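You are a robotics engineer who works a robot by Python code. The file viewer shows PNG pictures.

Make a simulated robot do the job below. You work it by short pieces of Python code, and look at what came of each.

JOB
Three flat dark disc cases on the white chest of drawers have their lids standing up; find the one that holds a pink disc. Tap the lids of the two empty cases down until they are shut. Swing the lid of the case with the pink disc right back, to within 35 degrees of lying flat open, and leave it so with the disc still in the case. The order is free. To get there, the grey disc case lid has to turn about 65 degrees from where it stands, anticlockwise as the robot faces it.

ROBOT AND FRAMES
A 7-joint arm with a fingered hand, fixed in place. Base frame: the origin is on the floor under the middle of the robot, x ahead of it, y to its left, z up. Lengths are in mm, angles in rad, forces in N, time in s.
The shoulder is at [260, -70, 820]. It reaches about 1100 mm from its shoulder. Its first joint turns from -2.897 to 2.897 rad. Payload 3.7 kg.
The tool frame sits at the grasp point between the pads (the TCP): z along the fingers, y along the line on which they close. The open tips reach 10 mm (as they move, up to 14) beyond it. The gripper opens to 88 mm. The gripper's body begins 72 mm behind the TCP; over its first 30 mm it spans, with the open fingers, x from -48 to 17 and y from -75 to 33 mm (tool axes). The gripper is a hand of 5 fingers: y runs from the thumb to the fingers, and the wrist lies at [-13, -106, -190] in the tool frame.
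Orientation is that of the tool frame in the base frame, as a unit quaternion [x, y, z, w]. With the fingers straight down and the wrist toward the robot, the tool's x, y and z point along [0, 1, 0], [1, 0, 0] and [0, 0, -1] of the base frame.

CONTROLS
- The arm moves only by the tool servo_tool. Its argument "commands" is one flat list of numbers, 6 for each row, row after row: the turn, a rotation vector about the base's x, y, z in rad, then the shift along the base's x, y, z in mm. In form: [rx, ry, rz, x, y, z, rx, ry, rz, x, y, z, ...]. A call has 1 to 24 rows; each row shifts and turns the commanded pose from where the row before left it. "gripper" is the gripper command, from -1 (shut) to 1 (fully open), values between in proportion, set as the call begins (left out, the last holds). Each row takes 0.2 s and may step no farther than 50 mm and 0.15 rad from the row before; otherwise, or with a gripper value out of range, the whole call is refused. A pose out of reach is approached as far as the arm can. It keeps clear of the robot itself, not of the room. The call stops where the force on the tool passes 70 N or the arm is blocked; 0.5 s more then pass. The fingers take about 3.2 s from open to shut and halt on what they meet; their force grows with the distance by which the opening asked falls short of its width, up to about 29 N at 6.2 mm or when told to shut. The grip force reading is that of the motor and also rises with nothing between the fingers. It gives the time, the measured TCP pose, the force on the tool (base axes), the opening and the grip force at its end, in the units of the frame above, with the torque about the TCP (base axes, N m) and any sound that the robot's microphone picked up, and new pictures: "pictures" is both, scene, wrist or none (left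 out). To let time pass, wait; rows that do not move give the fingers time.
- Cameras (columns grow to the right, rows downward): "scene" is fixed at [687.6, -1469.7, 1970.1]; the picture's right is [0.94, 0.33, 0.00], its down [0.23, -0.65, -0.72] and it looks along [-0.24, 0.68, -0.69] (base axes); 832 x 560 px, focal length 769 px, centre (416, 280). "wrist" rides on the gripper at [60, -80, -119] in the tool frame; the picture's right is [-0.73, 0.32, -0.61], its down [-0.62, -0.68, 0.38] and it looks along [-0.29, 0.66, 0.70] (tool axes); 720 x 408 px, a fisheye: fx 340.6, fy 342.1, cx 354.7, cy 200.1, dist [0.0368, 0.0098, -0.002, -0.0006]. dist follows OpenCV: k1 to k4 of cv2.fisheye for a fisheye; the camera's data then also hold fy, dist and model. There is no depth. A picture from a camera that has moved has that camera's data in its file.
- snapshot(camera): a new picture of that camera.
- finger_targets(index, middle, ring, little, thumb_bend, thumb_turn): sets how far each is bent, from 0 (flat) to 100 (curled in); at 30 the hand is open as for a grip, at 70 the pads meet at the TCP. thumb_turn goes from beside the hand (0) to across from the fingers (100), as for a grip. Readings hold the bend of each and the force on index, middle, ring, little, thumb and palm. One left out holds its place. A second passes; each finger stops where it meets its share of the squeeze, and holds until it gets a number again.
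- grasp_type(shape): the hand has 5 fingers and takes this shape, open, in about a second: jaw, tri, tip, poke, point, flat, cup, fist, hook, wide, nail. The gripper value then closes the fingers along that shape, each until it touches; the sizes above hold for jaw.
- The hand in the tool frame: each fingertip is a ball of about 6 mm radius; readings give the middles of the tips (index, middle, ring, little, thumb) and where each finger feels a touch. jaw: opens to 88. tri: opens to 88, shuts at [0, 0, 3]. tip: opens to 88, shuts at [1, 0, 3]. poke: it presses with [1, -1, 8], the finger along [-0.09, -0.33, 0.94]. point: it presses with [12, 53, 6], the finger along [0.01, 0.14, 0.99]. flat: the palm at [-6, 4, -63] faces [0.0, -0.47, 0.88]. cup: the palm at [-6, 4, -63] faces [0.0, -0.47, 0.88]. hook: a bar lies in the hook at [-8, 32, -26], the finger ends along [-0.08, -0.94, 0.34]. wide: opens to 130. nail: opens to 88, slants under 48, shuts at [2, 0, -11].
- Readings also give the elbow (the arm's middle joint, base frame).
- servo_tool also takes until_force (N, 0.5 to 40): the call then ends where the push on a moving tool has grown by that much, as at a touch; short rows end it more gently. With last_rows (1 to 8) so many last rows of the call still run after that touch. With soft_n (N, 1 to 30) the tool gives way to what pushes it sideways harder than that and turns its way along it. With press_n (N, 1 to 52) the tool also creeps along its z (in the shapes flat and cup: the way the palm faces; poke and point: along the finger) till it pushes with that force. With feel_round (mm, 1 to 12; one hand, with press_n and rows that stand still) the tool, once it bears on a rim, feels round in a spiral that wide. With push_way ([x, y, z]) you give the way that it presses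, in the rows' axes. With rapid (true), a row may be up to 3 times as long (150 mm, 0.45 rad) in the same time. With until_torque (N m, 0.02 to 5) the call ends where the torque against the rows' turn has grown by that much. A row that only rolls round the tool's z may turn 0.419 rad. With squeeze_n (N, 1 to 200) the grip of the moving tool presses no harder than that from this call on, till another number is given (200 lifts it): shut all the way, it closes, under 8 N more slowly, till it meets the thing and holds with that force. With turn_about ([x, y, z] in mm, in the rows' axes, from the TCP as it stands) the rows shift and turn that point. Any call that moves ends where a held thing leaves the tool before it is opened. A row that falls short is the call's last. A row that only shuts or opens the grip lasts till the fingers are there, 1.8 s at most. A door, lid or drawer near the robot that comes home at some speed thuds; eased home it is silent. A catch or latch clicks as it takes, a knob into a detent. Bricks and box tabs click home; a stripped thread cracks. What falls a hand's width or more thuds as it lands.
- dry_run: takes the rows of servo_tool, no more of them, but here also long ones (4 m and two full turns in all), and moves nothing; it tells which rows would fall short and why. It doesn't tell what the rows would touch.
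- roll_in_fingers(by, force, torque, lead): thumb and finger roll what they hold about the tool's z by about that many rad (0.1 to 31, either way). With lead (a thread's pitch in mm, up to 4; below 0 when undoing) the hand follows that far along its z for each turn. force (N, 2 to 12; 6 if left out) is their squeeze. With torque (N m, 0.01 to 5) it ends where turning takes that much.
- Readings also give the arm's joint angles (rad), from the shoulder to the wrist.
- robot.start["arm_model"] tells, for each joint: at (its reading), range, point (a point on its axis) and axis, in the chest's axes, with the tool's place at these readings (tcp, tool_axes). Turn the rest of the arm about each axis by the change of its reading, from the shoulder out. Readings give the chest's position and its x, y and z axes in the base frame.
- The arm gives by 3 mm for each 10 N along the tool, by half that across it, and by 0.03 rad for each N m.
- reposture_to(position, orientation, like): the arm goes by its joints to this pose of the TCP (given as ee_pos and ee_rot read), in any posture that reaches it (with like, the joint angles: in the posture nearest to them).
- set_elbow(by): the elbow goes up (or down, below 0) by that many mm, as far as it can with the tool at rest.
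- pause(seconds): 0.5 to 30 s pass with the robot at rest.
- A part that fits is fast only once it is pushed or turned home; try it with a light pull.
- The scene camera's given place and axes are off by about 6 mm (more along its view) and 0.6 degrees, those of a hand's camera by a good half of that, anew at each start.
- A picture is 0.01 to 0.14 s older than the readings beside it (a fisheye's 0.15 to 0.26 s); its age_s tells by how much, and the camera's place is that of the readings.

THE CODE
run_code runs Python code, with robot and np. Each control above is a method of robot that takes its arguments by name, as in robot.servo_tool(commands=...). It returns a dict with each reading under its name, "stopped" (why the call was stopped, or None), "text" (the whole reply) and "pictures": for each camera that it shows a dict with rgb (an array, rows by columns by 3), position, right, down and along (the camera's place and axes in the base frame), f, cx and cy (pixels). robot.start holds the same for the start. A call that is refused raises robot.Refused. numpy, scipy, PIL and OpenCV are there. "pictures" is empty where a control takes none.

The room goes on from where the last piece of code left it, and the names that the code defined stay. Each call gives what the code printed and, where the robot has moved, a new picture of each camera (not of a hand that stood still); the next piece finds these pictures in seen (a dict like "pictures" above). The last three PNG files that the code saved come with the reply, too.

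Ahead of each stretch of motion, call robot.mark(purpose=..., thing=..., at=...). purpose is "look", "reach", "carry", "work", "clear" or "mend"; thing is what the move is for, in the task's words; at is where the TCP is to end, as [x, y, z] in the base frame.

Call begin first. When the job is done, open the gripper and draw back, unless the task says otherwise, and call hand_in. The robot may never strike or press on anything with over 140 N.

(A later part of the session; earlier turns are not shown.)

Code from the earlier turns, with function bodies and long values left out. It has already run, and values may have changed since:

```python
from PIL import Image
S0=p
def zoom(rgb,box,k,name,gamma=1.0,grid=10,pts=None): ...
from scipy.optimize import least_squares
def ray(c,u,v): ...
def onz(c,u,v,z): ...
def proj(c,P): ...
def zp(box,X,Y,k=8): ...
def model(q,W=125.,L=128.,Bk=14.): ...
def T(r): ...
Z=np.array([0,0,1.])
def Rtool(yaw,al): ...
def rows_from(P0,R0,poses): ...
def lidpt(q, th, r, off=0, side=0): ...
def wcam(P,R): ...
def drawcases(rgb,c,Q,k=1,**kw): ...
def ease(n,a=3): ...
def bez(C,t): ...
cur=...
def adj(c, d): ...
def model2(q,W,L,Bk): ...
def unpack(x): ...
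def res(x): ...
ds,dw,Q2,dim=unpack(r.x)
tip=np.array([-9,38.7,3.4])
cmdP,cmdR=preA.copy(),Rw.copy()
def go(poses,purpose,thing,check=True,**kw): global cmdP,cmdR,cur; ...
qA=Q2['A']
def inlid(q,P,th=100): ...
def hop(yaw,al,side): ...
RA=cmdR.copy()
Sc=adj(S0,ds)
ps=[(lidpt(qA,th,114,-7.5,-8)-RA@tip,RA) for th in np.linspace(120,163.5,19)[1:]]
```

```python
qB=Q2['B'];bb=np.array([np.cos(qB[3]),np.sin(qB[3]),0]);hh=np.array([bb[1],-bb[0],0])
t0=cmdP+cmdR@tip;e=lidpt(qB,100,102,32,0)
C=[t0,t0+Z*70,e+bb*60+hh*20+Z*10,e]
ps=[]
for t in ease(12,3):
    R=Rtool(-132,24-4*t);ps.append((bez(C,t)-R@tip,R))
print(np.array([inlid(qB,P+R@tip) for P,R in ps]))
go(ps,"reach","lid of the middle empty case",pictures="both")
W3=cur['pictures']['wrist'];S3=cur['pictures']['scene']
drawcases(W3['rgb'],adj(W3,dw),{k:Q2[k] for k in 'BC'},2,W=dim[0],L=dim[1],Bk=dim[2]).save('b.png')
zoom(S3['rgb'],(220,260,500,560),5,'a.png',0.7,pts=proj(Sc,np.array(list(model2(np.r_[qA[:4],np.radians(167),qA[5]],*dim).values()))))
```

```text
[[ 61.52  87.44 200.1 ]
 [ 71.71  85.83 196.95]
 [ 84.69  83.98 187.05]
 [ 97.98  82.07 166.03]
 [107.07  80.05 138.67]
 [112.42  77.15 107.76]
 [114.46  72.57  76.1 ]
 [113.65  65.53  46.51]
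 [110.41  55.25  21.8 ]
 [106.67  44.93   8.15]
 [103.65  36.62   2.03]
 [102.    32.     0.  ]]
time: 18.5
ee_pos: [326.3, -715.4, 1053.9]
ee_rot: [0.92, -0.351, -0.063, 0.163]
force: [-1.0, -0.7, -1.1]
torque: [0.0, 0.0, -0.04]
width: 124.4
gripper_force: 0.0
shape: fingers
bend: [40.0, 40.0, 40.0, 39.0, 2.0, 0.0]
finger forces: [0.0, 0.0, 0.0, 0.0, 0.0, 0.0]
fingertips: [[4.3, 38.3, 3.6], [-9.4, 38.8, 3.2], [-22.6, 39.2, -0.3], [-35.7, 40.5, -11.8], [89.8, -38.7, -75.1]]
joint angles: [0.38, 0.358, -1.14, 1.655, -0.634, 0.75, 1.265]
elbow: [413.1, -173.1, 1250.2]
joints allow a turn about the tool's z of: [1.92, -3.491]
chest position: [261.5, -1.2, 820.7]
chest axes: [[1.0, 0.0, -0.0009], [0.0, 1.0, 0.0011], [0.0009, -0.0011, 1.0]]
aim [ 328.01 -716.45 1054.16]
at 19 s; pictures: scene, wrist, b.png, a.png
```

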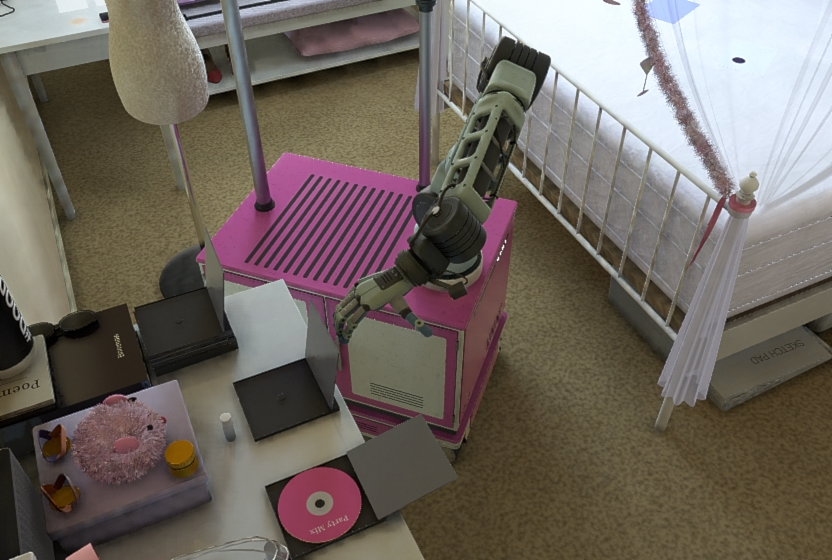

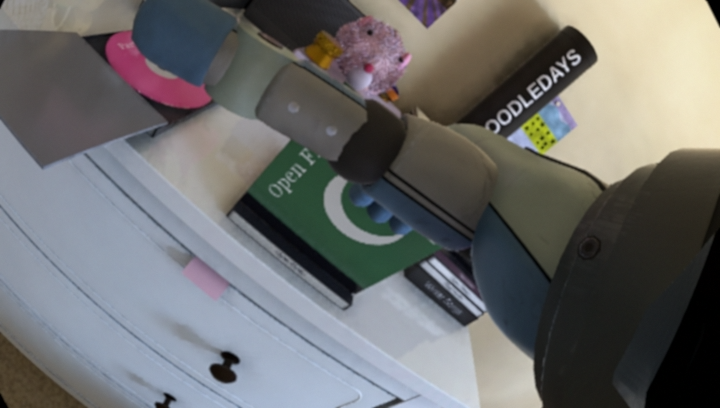

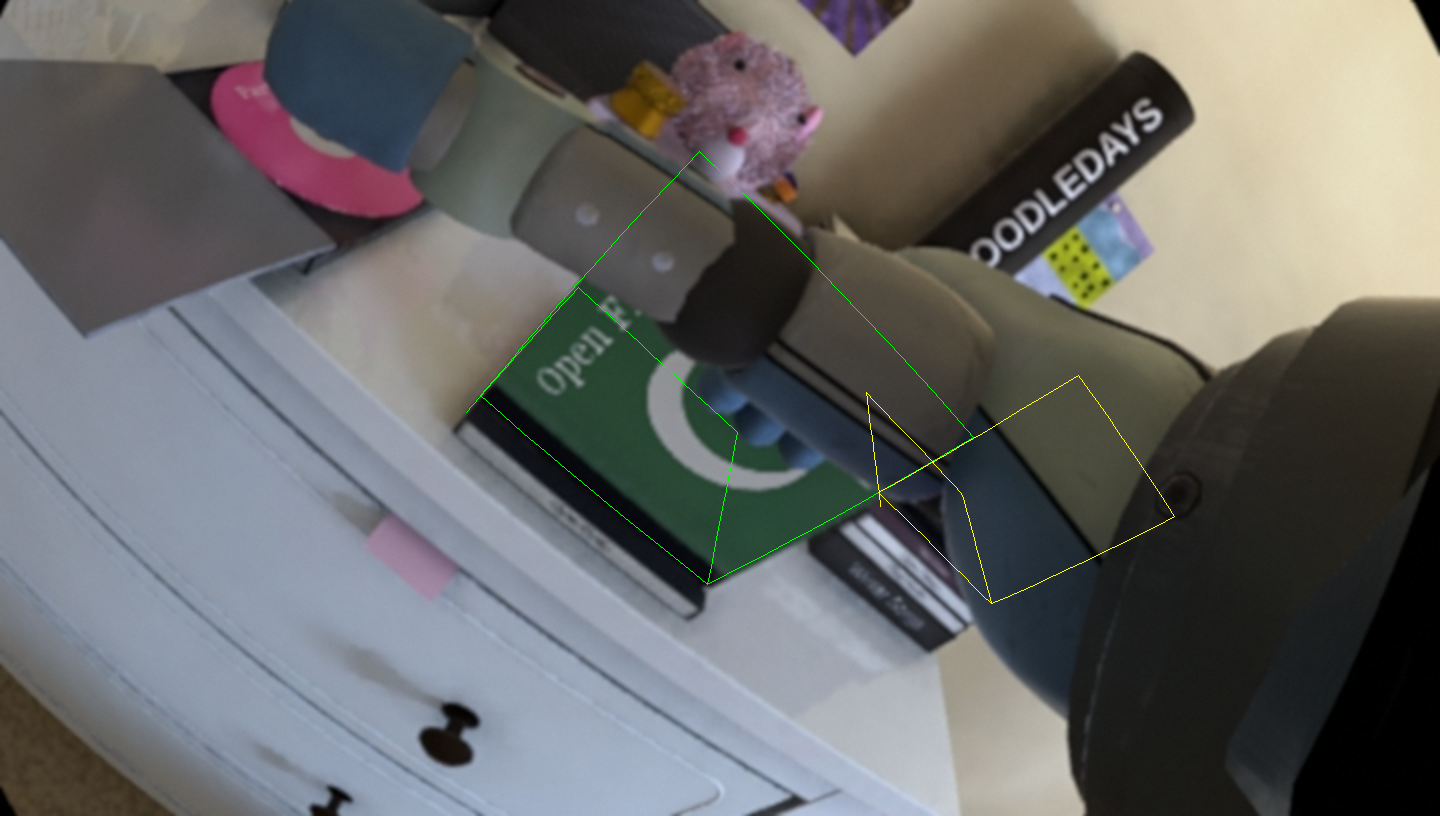

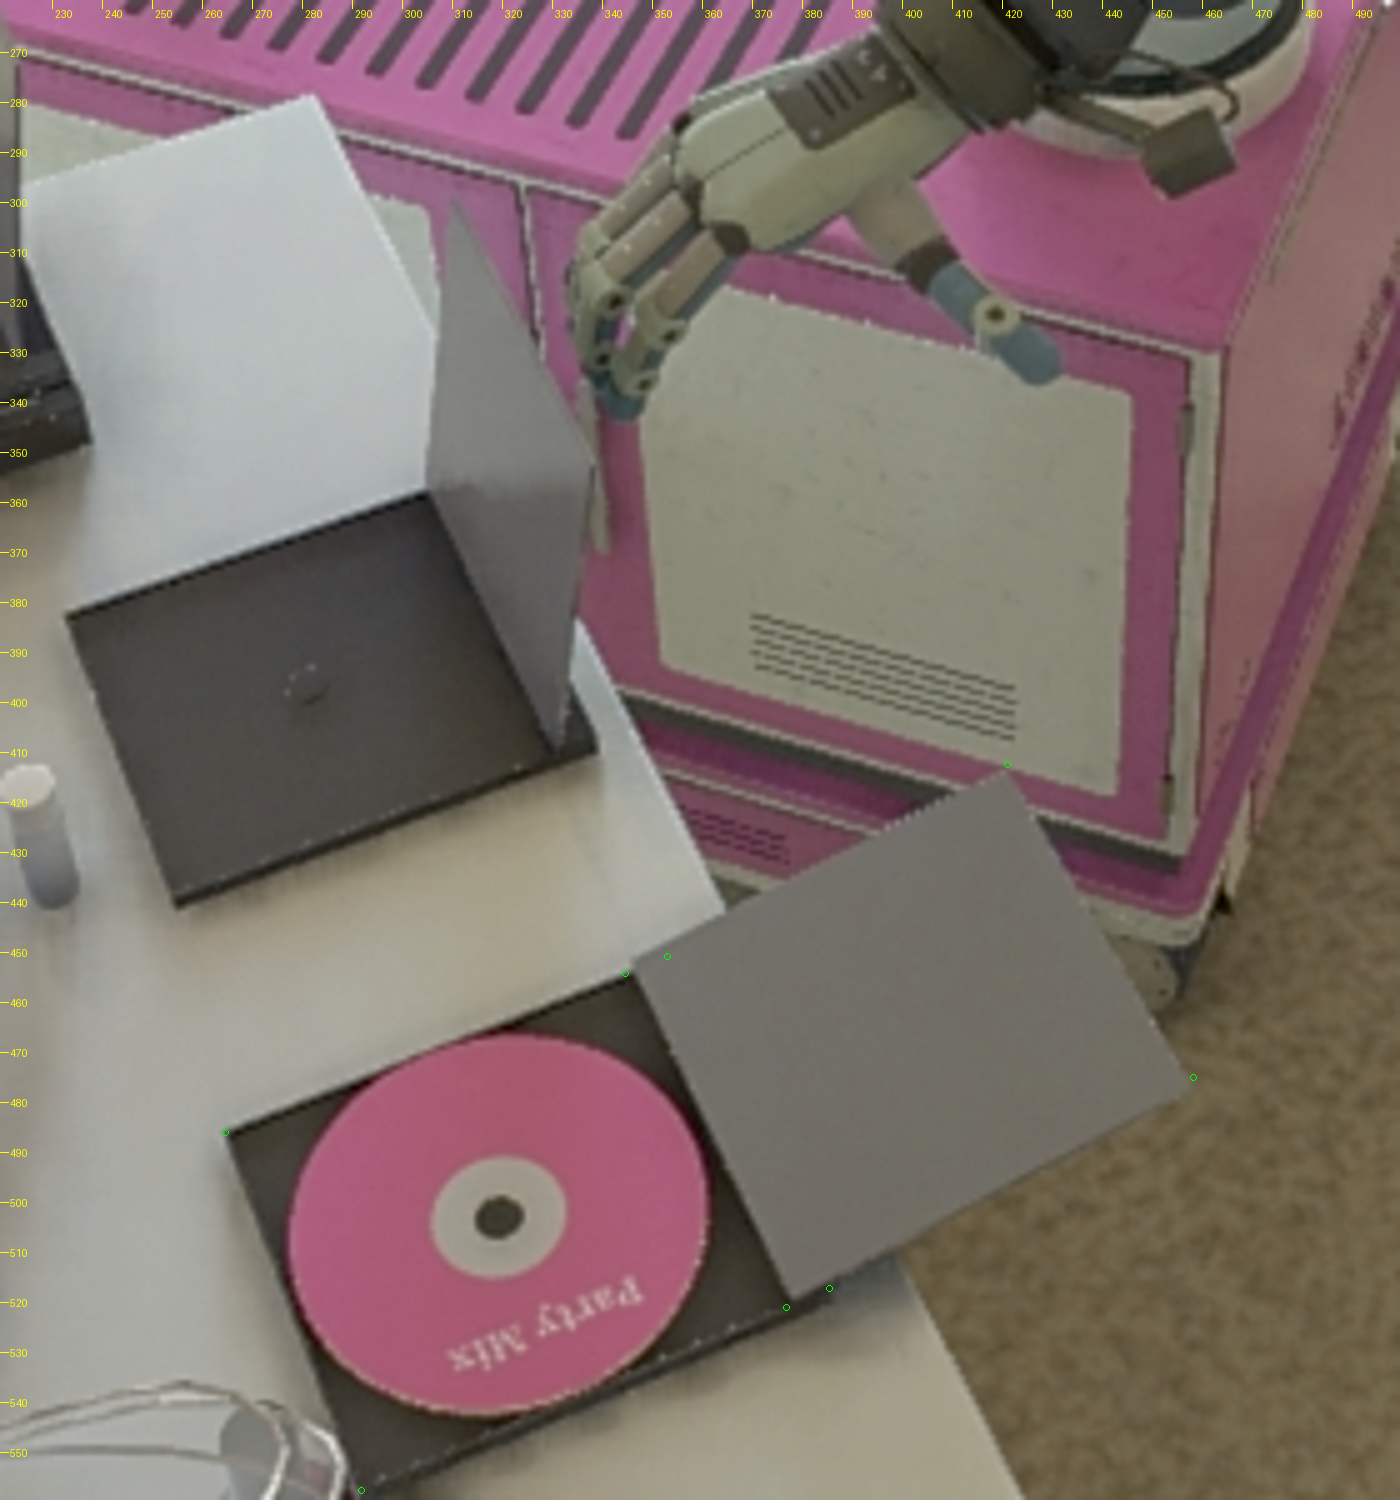

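```python
RB=cmdR.copy()
ps=[(lidpt(qB,112+(8-112)*t,104,9,0)-RB@tip,RB) for t in ease(16,2)]
r=go(ps,"work","lid of the middle empty case")
if r is not None and not r['stopped'] and np.linalg.norm(r['force'])<3:
    ps=[(cmdP-Z*2.0*(i+1),RB) for i in range(11)]
    go(ps,"work","lid of the middle empty case",until_force=4,pictures="both")
    P,R=T(cur);print(inlid(qB,P+R@tip,0))
    zoom(cur['pictures']['scene']['rgb'],(210,300,400,460),7,'a.png',0.7)
    zoom(cur['pictures']['wrist']['rgb'],(100,80,560,408),3,'b.png',0.7,grid=20)
```

```text
time: 22.2
ee_pos: [221.2, -824.5, 980.4]
ee_rot: [0.92, -0.352, -0.062, 0.161]
force: [-0.4, 0.6, -0.5]
torque: [-0.03, 0.01, -0.01]
width: 124.4
gripper_force: 0.0
shape: fingers
bend: [40.0, 40.0, 40.0, 39.0, 1.0, 0.0]
finger forces: [0.0, 0.0, 0.0, 0.1, 0.0, 0.1]
fingertips: [[4.3, 38.3, 3.6], [-9.4, 38.8, 3.2], [-22.6, 39.2, -0.3], [-35.7, 40.5, -11.8], [89.8, -38.7, -75.1]]
joint angles: [0.848, 0.56, -0.941, 1.524, -0.4, 0.511, 1.058]
elbow: [412.4, -294.6, 1201.5]
joints allow a turn about the tool's z of: [1.92, -3.142]
chest position: [261.4, -1.5, 820.7]
chest axes: [[1.0, 0.0, -0.0009], [0.0, 1.0, 0.0014], [0.0009, -0.0014, 1.0]]
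heard: click
aim [ 221.2  -823.13  982.65]
time: 24.9
ee_pos: [220.3, -823.2, 965.4]
ee_rot: [0.919, -0.352, -0.063, 0.164]
force: [0.3, -0.5, 1.2]
torque: [-0.07, 0.06, -0.04]
width: 122.7
gripper_force: 1.1
shape: fingers
bend: [40.0, 40.0, 40.0, 39.0, 8.0, 0.0]
finger forces: [0.0, 1.9, 0.0, 0.0, 0.0, 0.0]
fingertips: [[5.4, 39.4, 2.6], [-9.1, 39.4, 4.2], [-22.6, 39.2, -0.3], [-35.7, 40.5, -11.8], [90.1, -37.4, -74.6]]
touch: [-, [-9.2, 40.7, 10.0], -, -, -]
joint angles: [0.834, 0.576, -0.958, 1.553, -0.403, 0.475, 1.08]
elbow: [418.0, -297.2, 1199.6]
joints allow a turn about the tool's z of: [1.92, -3.142]
chest position: [261.4, -1.4, 820.7]
chest axes: [[1.0, 0.0, -0.0008], [0.0, 1.0, 0.0013], [0.0008, -0.0013, 1.0]]
stopped in row 11: the force on the tool changed by as much as was asked; the commanded pose now lies on the row's line, as far along as the tool got
aim [ 221.2  -823.13  960.65]
[102.39   6.3   -0.54]
at 25 s; pictures: scene, wrist, a.png, b.png
```

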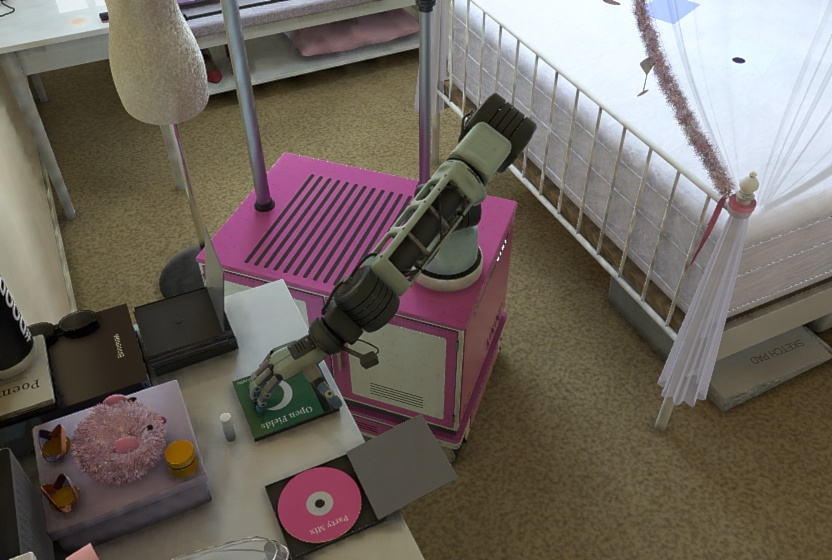

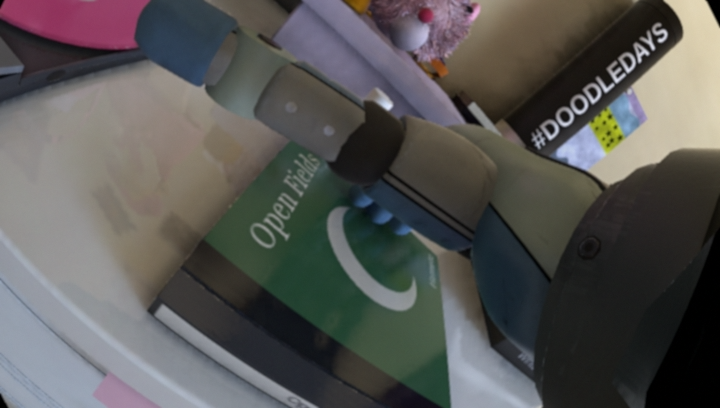

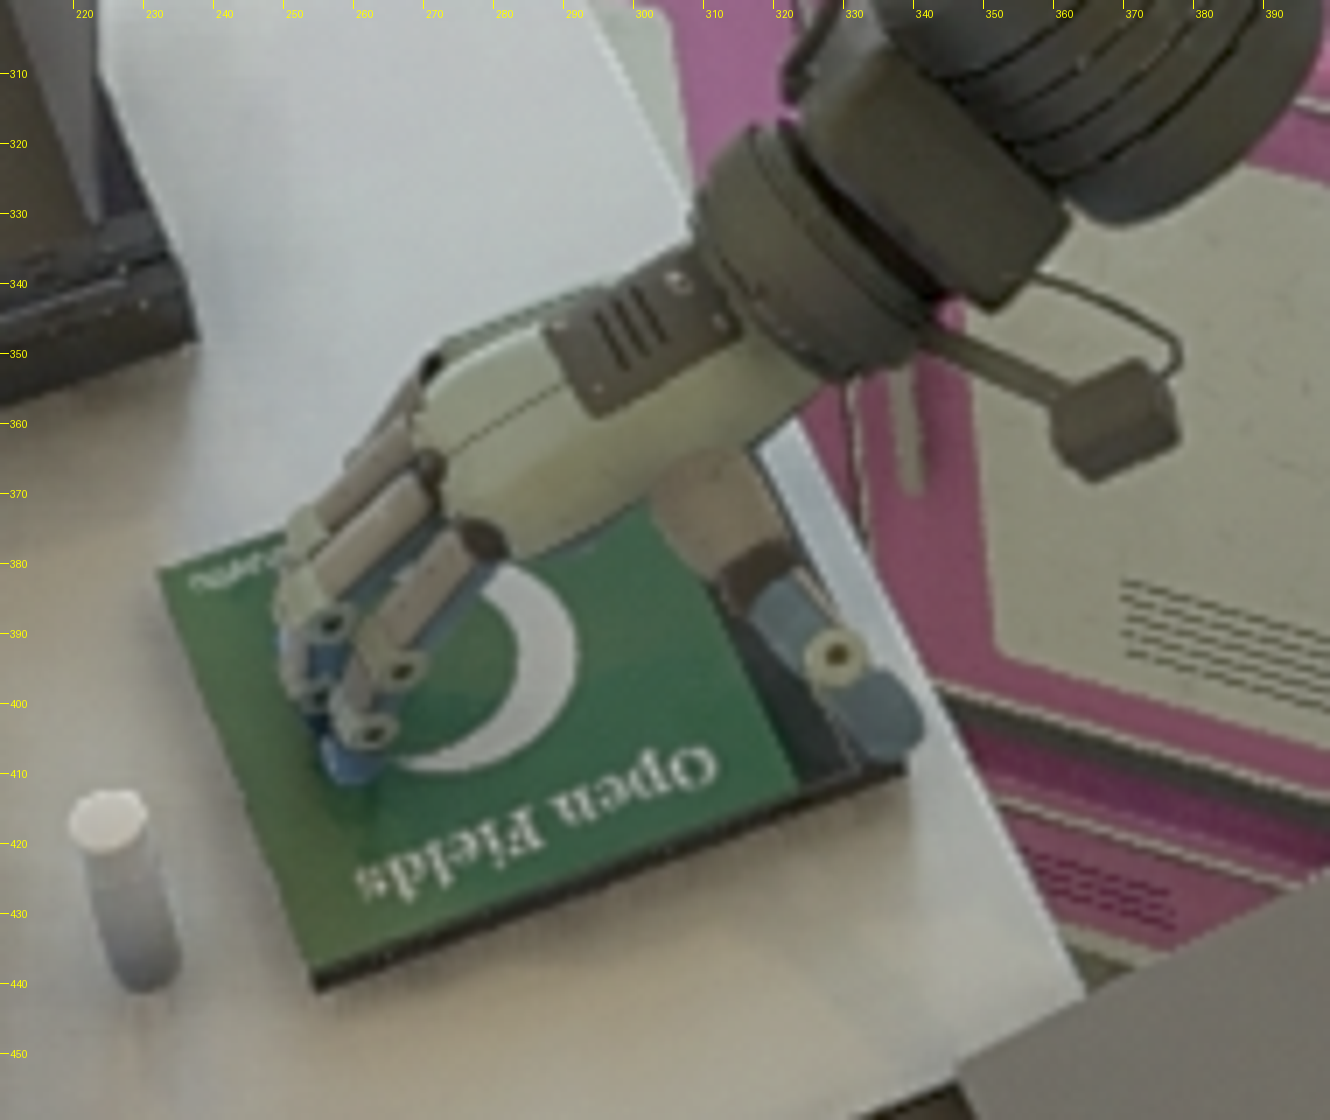

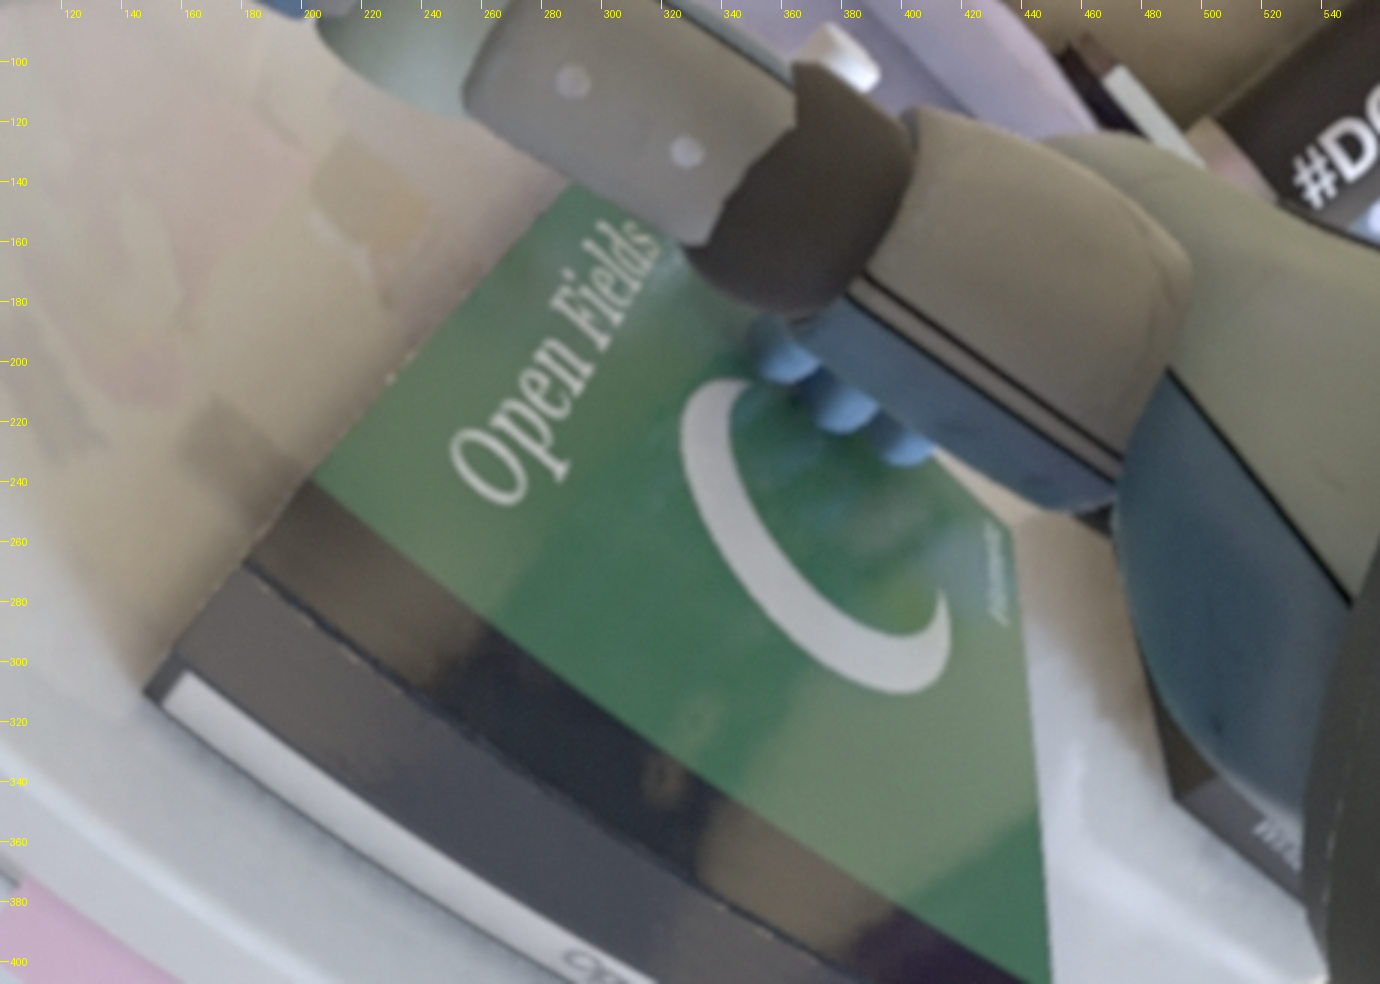

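```python
qC=Q2['C'];cmdP=np.array([221.2,-823.13,965.4]);cmdR=RB.copy()
t0=cmdP+cmdR@tip;e=lidpt(qC,100,102,34,0)
C=[t0,t0+Z*85+bb*15,e+bb*40+hh*100,e]
ps=[(bez(C,t)-RB@tip,RB) for t in ease(13,3)]
print(np.array([inlid(qC,P+R@tip) for P,R in ps]))
go(ps,"reach","lid of the empty case on the stack",pictures="both")
W4=cur['pictures']['wrist'];S4=cur['pictures']['scene']
drawcases(W4['rgb'],adj(W4,dw),{k:Q2[k] for k in 'C'},2,W=dim[0],L=dim[1],Bk=dim[2]).save('b.png')
zoom(S4['rgb'],(120,190,380,460),5,'a.png',0.7)
```

```text
[[-23.92  18.48 202.05]
 [-11.48  19.25 200.54]
 [  6.18  21.63 195.64]
 [ 27.76  26.48 184.61]
 [ 46.94  32.39 169.02]
 [ 63.56  38.46 149.49]
 [ 77.46  43.78 126.67]
 [ 88.48  47.44 101.17]
 [ 96.45  48.53  73.63]
 [101.22  46.13  44.68]
 [102.59  41.49  22.43]
 [102.42  36.84   7.48]
 [102.    34.     0.  ]]
time: 27.9
ee_pos: [103.5, -650.9, 1092.2]
ee_rot: [0.92, -0.352, -0.062, 0.163]
force: [-0.6, 0.6, -0.1]
torque: [-0.01, -0.01, -0.03]
width: 123.1
gripper_force: 0.3
shape: fingers
bend: [40.0, 40.0, 40.0, 39.0, 5.0, 0.0]
finger forces: [0.0, 0.0, 0.0, 0.1, 0.0, 0.0]
fingertips: [[5.4, 39.4, 2.6], [-9.4, 39.0, 3.2], [-22.6, 39.2, -0.3], [-35.7, 40.5, -11.8], [90.1, -37.4, -74.6]]
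joint angles: [0.356, -0.017, -1.323, 1.798, -0.93, 0.67, 1.169]
elbow: [248.2, -107.7, 1288.0]
joints allow a turn about the tool's z of: [2.618, -3.142]
chest position: [261.2, -1.0, 820.8]
chest axes: [[1.0, 0.0, -0.0006], [0.0, 1.0, 0.0009], [0.0006, -0.0009, 1.0]]
aim [ 106.84 -651.96 1093.01]
at 28 s; pictures: scene, wrist, b.png, a.png
```

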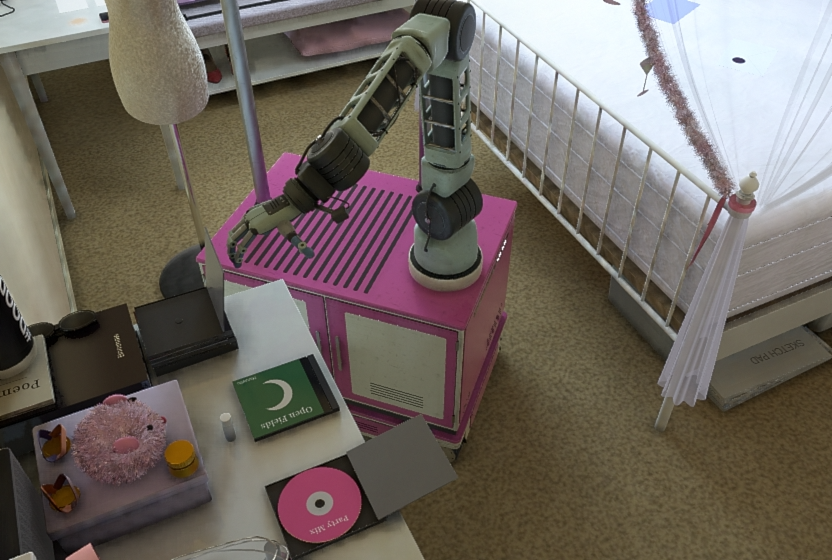

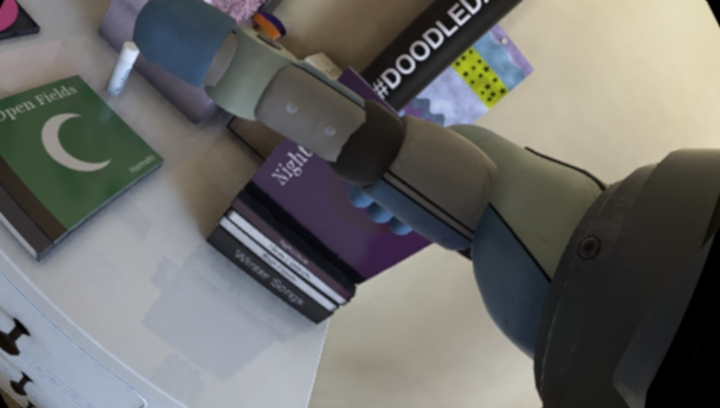

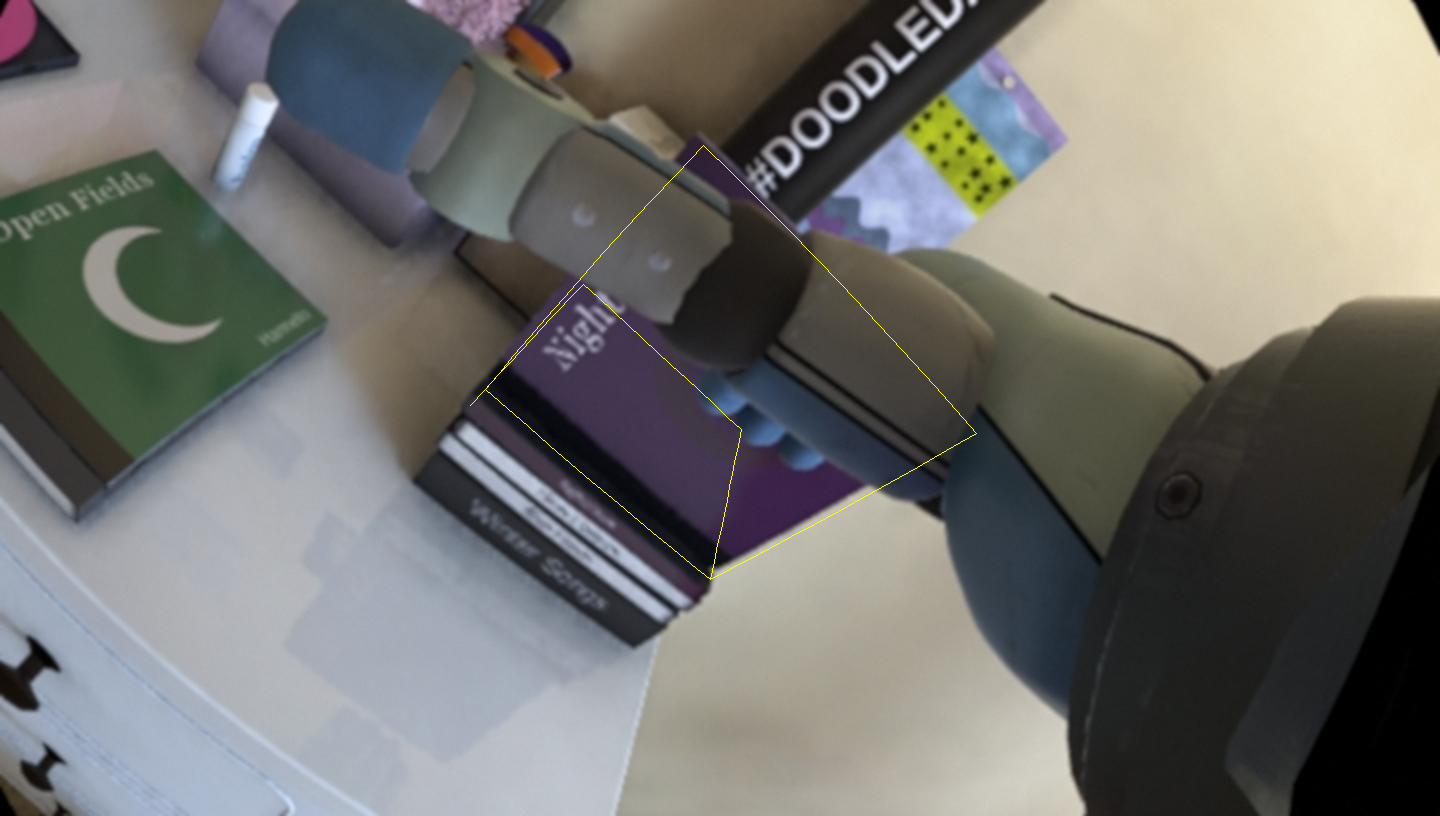

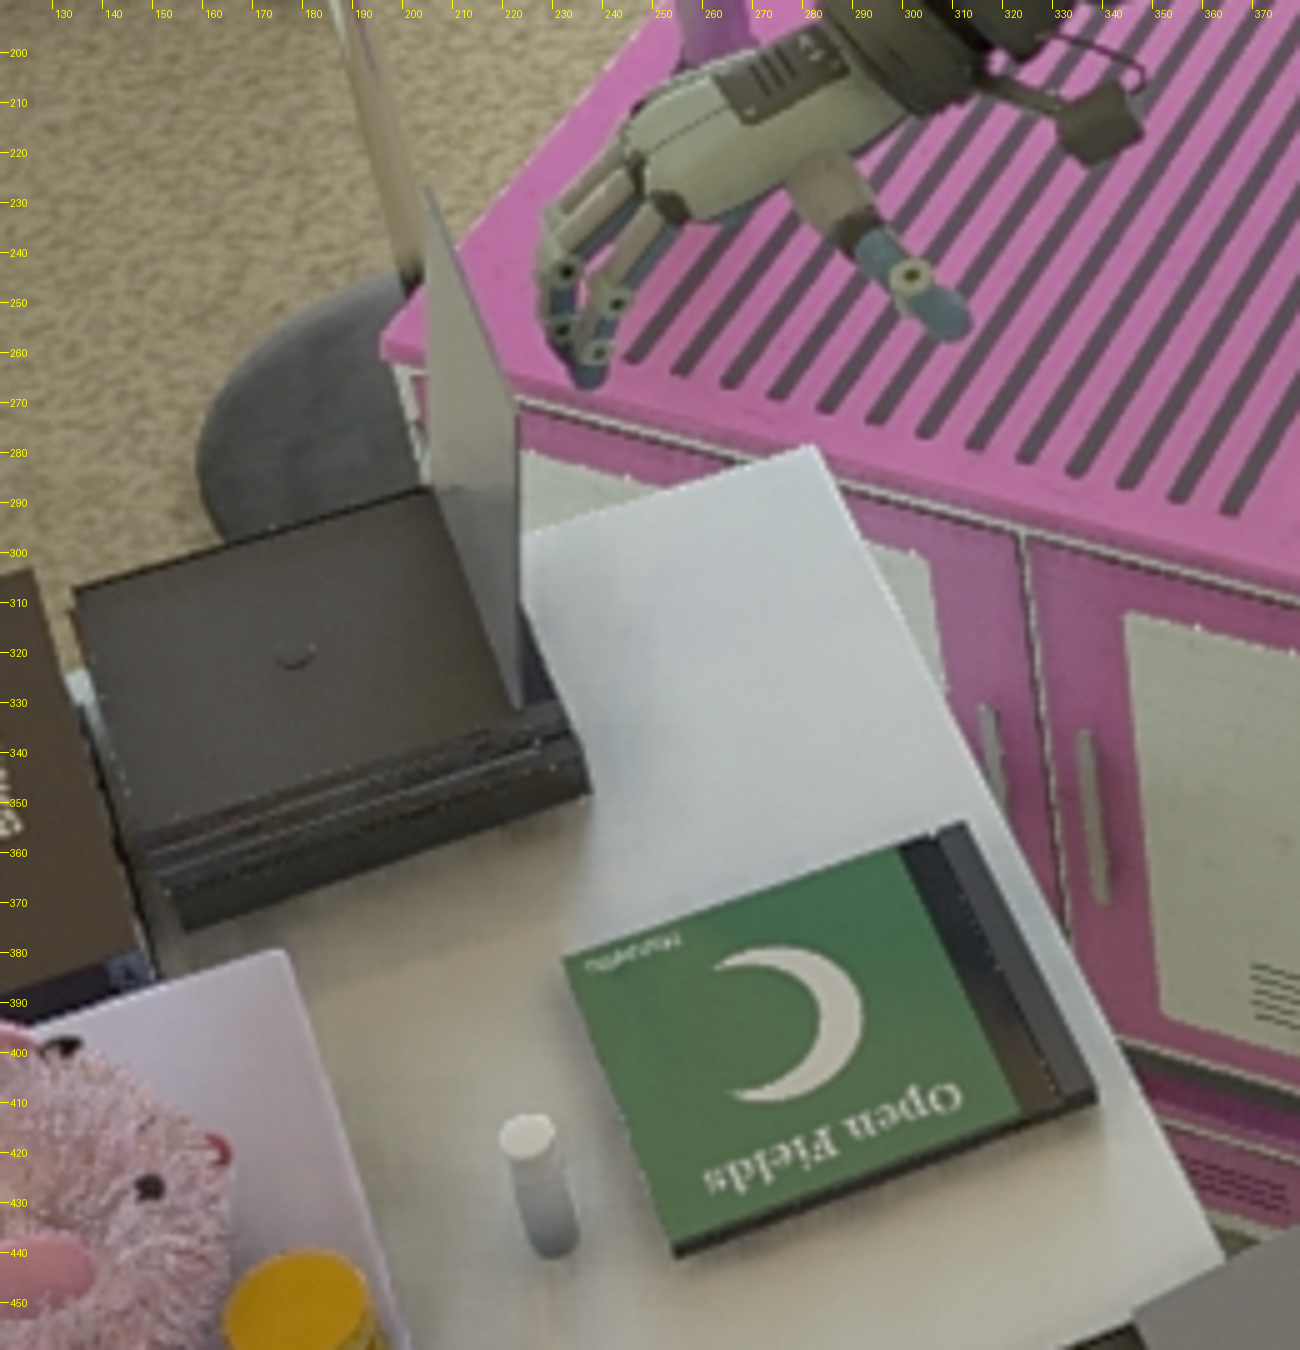

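```python
d=Sc['position']-qC[:3];qC=qC.copy();qC[:3]+=d/d[2]*4.5;print(qC[:3],proj(adj(W4,dw),model2(qC,*dim)['tr']),'seen about (349,66)')
ps=[(lidpt(qC,113+(8-113)*t,104,9,0)-RB@tip,RB) for t in ease(16,2)]
r=go(ps,"work","lid of the empty case on the stack")
if r is not None and not r['stopped'] and np.linalg.norm(r['force'])<3:
    xyC=cmdP.copy()
    ps=[(cmdP-Z*2.0*(i+1),RB) for i in range(13)]
    go(ps,"work","lid of the empty case on the stack",until_force=4,pictures="both")
    P,R=T(cur);print(inlid(qC,P+R@tip,0))
    zoom(cur['pictures']['scene']['rgb'],(110,230,300,390),7,'a.png',0.7)
```

```text
[  41.54 -713.26 1013.  ] [[350.82  60.76]] seen about (349,66)
time: 31.4
ee_pos: [-0.6, -762.1, 1025.0]
ee_rot: [0.92, -0.352, -0.062, 0.163]
force: [0.1, -1.7, 1.4]
torque: [0.01, 0.0, 0.01]
width: 123.4
gripper_force: 0.1
shape: fingers
bend: [40.0, 40.0, 40.0, 39.0, 4.0, 0.0]
finger forces: [0.1, 0.0, 0.0, 0.0, 0.0, 0.0]
fingertips: [[5.4, 39.4, 2.6], [-9.4, 39.0, 3.2], [-22.6, 39.2, -0.3], [-35.7, 40.5, -11.8], [89.6, -38.2, -74.5]]
joint angles: [1.204, 0.405, -0.88, 1.583, -0.117, 0.347, 0.51]
elbow: [306.2, -277.6, 1239.8]
joints allow a turn about the tool's z of: [2.269, -2.793]
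chest position: [261.2, -1.4, 820.8]
chest axes: [[1.0, 0.0, -0.0006], [0.0, 1.0, 0.0014], [0.0006, -0.0014, 1.0]]
heard: click
aim [   0.76 -762.69 1026.35]
time: 34.2
ee_pos: [0.1, -763.5, 1011.8]
ee_rot: [0.919, -0.351, -0.064, 0.166]
force: [-0.7, 1.2, 2.8]
torque: [-0.07, 0.08, -0.06]
width: 123.9
gripper_force: 1.4
shape: fingers
bend: [40.0, 40.0, 40.0, 39.0, 3.0, 0.0]
finger forces: [0.0, 2.9, 0.0, 0.1, 0.0, 0.0]
fingertips: [[5.4, 39.4, 2.6], [-8.9, 38.3, 3.7], [-22.6, 39.2, -0.3], [-35.7, 40.5, -11.8], [89.6, -38.2, -74.5]]
touch: [-, [-7.9, 39.8, 10.2], -, -, -]
joint angles: [1.19, 0.419, -0.894, 1.609, -0.119, 0.311, 0.524]
elbow: [307.9, -279.9, 1235.3]
joints allow a turn about the tool's z of: [2.269, -2.967]
chest position: [261.2, -1.2, 820.8]
chest axes: [[1.0, 0.0, -0.0006], [0.0, 1.0, 0.0012], [0.0006, -0.0012, 1.0]]
stopped in row 11: the force on the tool changed by as much as was asked; the commanded pose now lies on the row's line, as far along as the tool got
aim [   0.76 -762.69 1000.35]
[102.71   9.18   0.24]
at 34 s; pictures: scene, wrist, a.png
```

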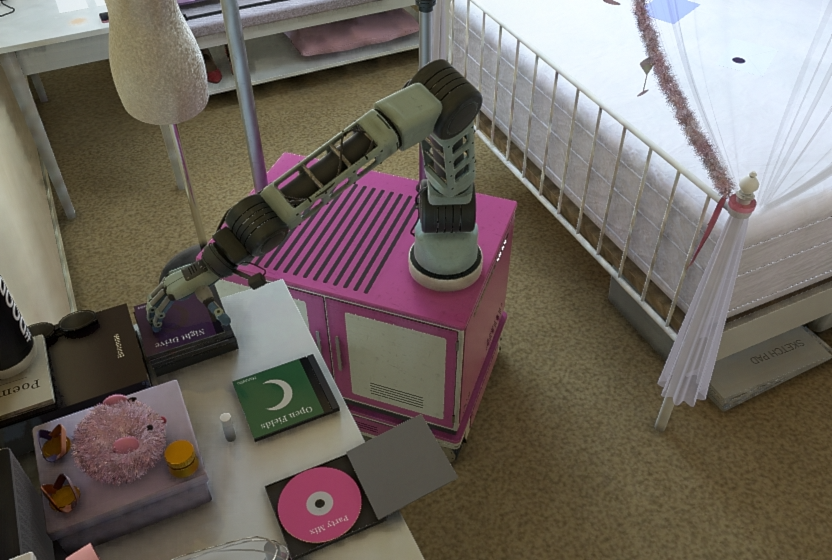

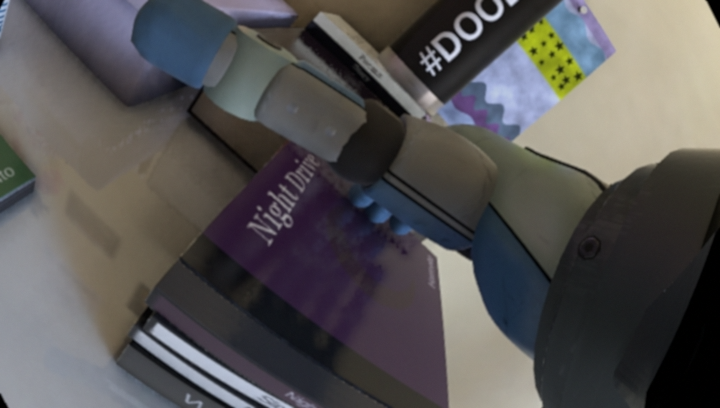

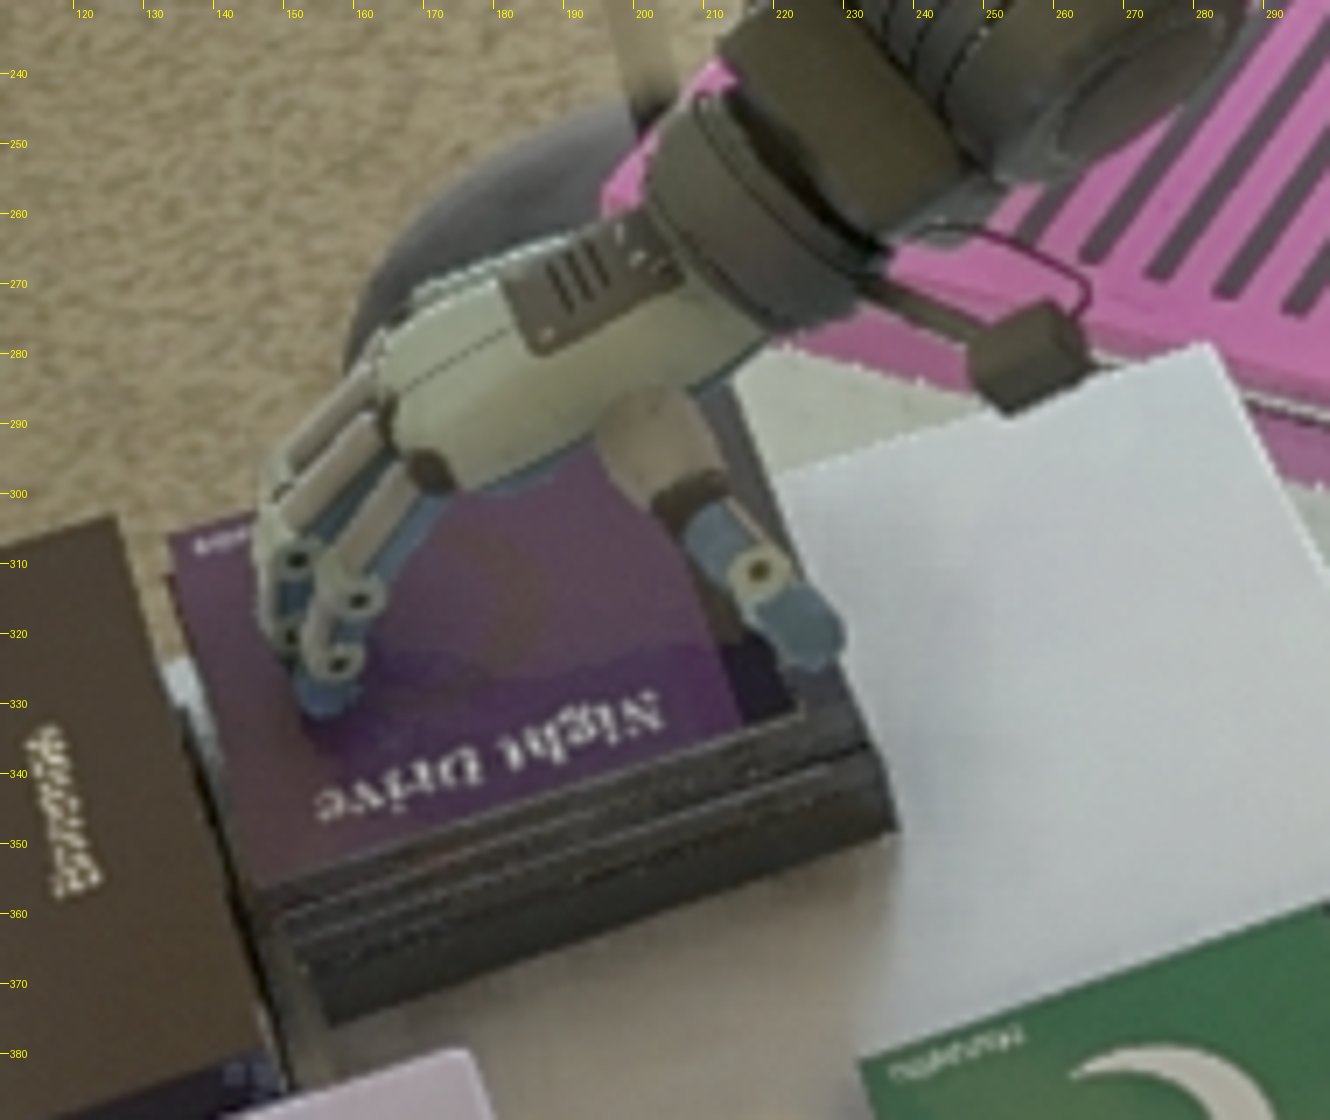

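```python
cmdP=np.array([xyC[0],xyC[1],cur['ee_pos'][2]]);cmdR=RB.copy()
C=[cmdP,cmdP+Z*130,cmdP+Z*160+bb*200+hh*20]
go([(bez(C,t),RB) for t in ease(13,2)],"clear","disc cases",gripper=1,pictures="both")
S5=cur['pictures']['scene']
a=np.hstack([S0['rgb'][220:560,0:470],S5['rgb'][220:560,0:470]])
Image.fromarray(a).resize((1880,680),Image.LANCZOS).save('a.png')
zoom(S5['rgb'],(120,270,470,560),4,'b.png',0.7)
def f(x):
    M=model2(np.r_[qA[:2],qA[2]+3,qA[3],x[0],x[1]],*dim);return np.r_[proj(Sc,M['tl'])[0]-(420.8,413.2),proj(Sc,M['tr'])[0]-(457.7,476.5)]
r=least_squares(f,[2.9,130]);print('pink lid angle',np.degrees(r.x[0]),r.x[1],r.fun)
```

```text
time: 37.3
ee_pos: [155.9, -634.9, 1171.3]
ee_rot: [0.919, -0.353, -0.063, 0.163]
force: [0.3, -0.1, 0.1]
torque: [0.01, -0.02, -0.01]
width: 87.8
gripper_force: 0.1
shape: jaw
bend: [30.0, 30.0, 30.0, 32.0, 30.0, 97.0]
finger forces: [0.1, 0.1, 0.1, 0.1, 0.0, 0.0]
fingertips: [[4.6, 50.1, 2.1], [-10.7, 50.5, 2.2], [-23.1, 51.1, -0.3], [-35.7, 48.1, -16.0], [0.5, -49.8, 0.9]]
joint angles: [0.37, -0.127, -1.084, 1.663, -0.995, 0.965, 1.162]
elbow: [208.8, -93.8, 1286.1]
joints allow a turn about the tool's z of: [1.92, -2.793]
chest position: [261.2, -1.0, 820.8]
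chest axes: [[1.0, -0.0001, -0.0006], [0.0001, 1.0, 0.0008], [0.0006, -0.0008, 1.0]]
aim [ 156.4 -635.5 1171.8]
pink lid angle 169.37653282667645 130.50462135768822 [-0.05  0.32  0.02 -0.32]
at 37 s; pictures: scene, wrist, a.png, b.png
```

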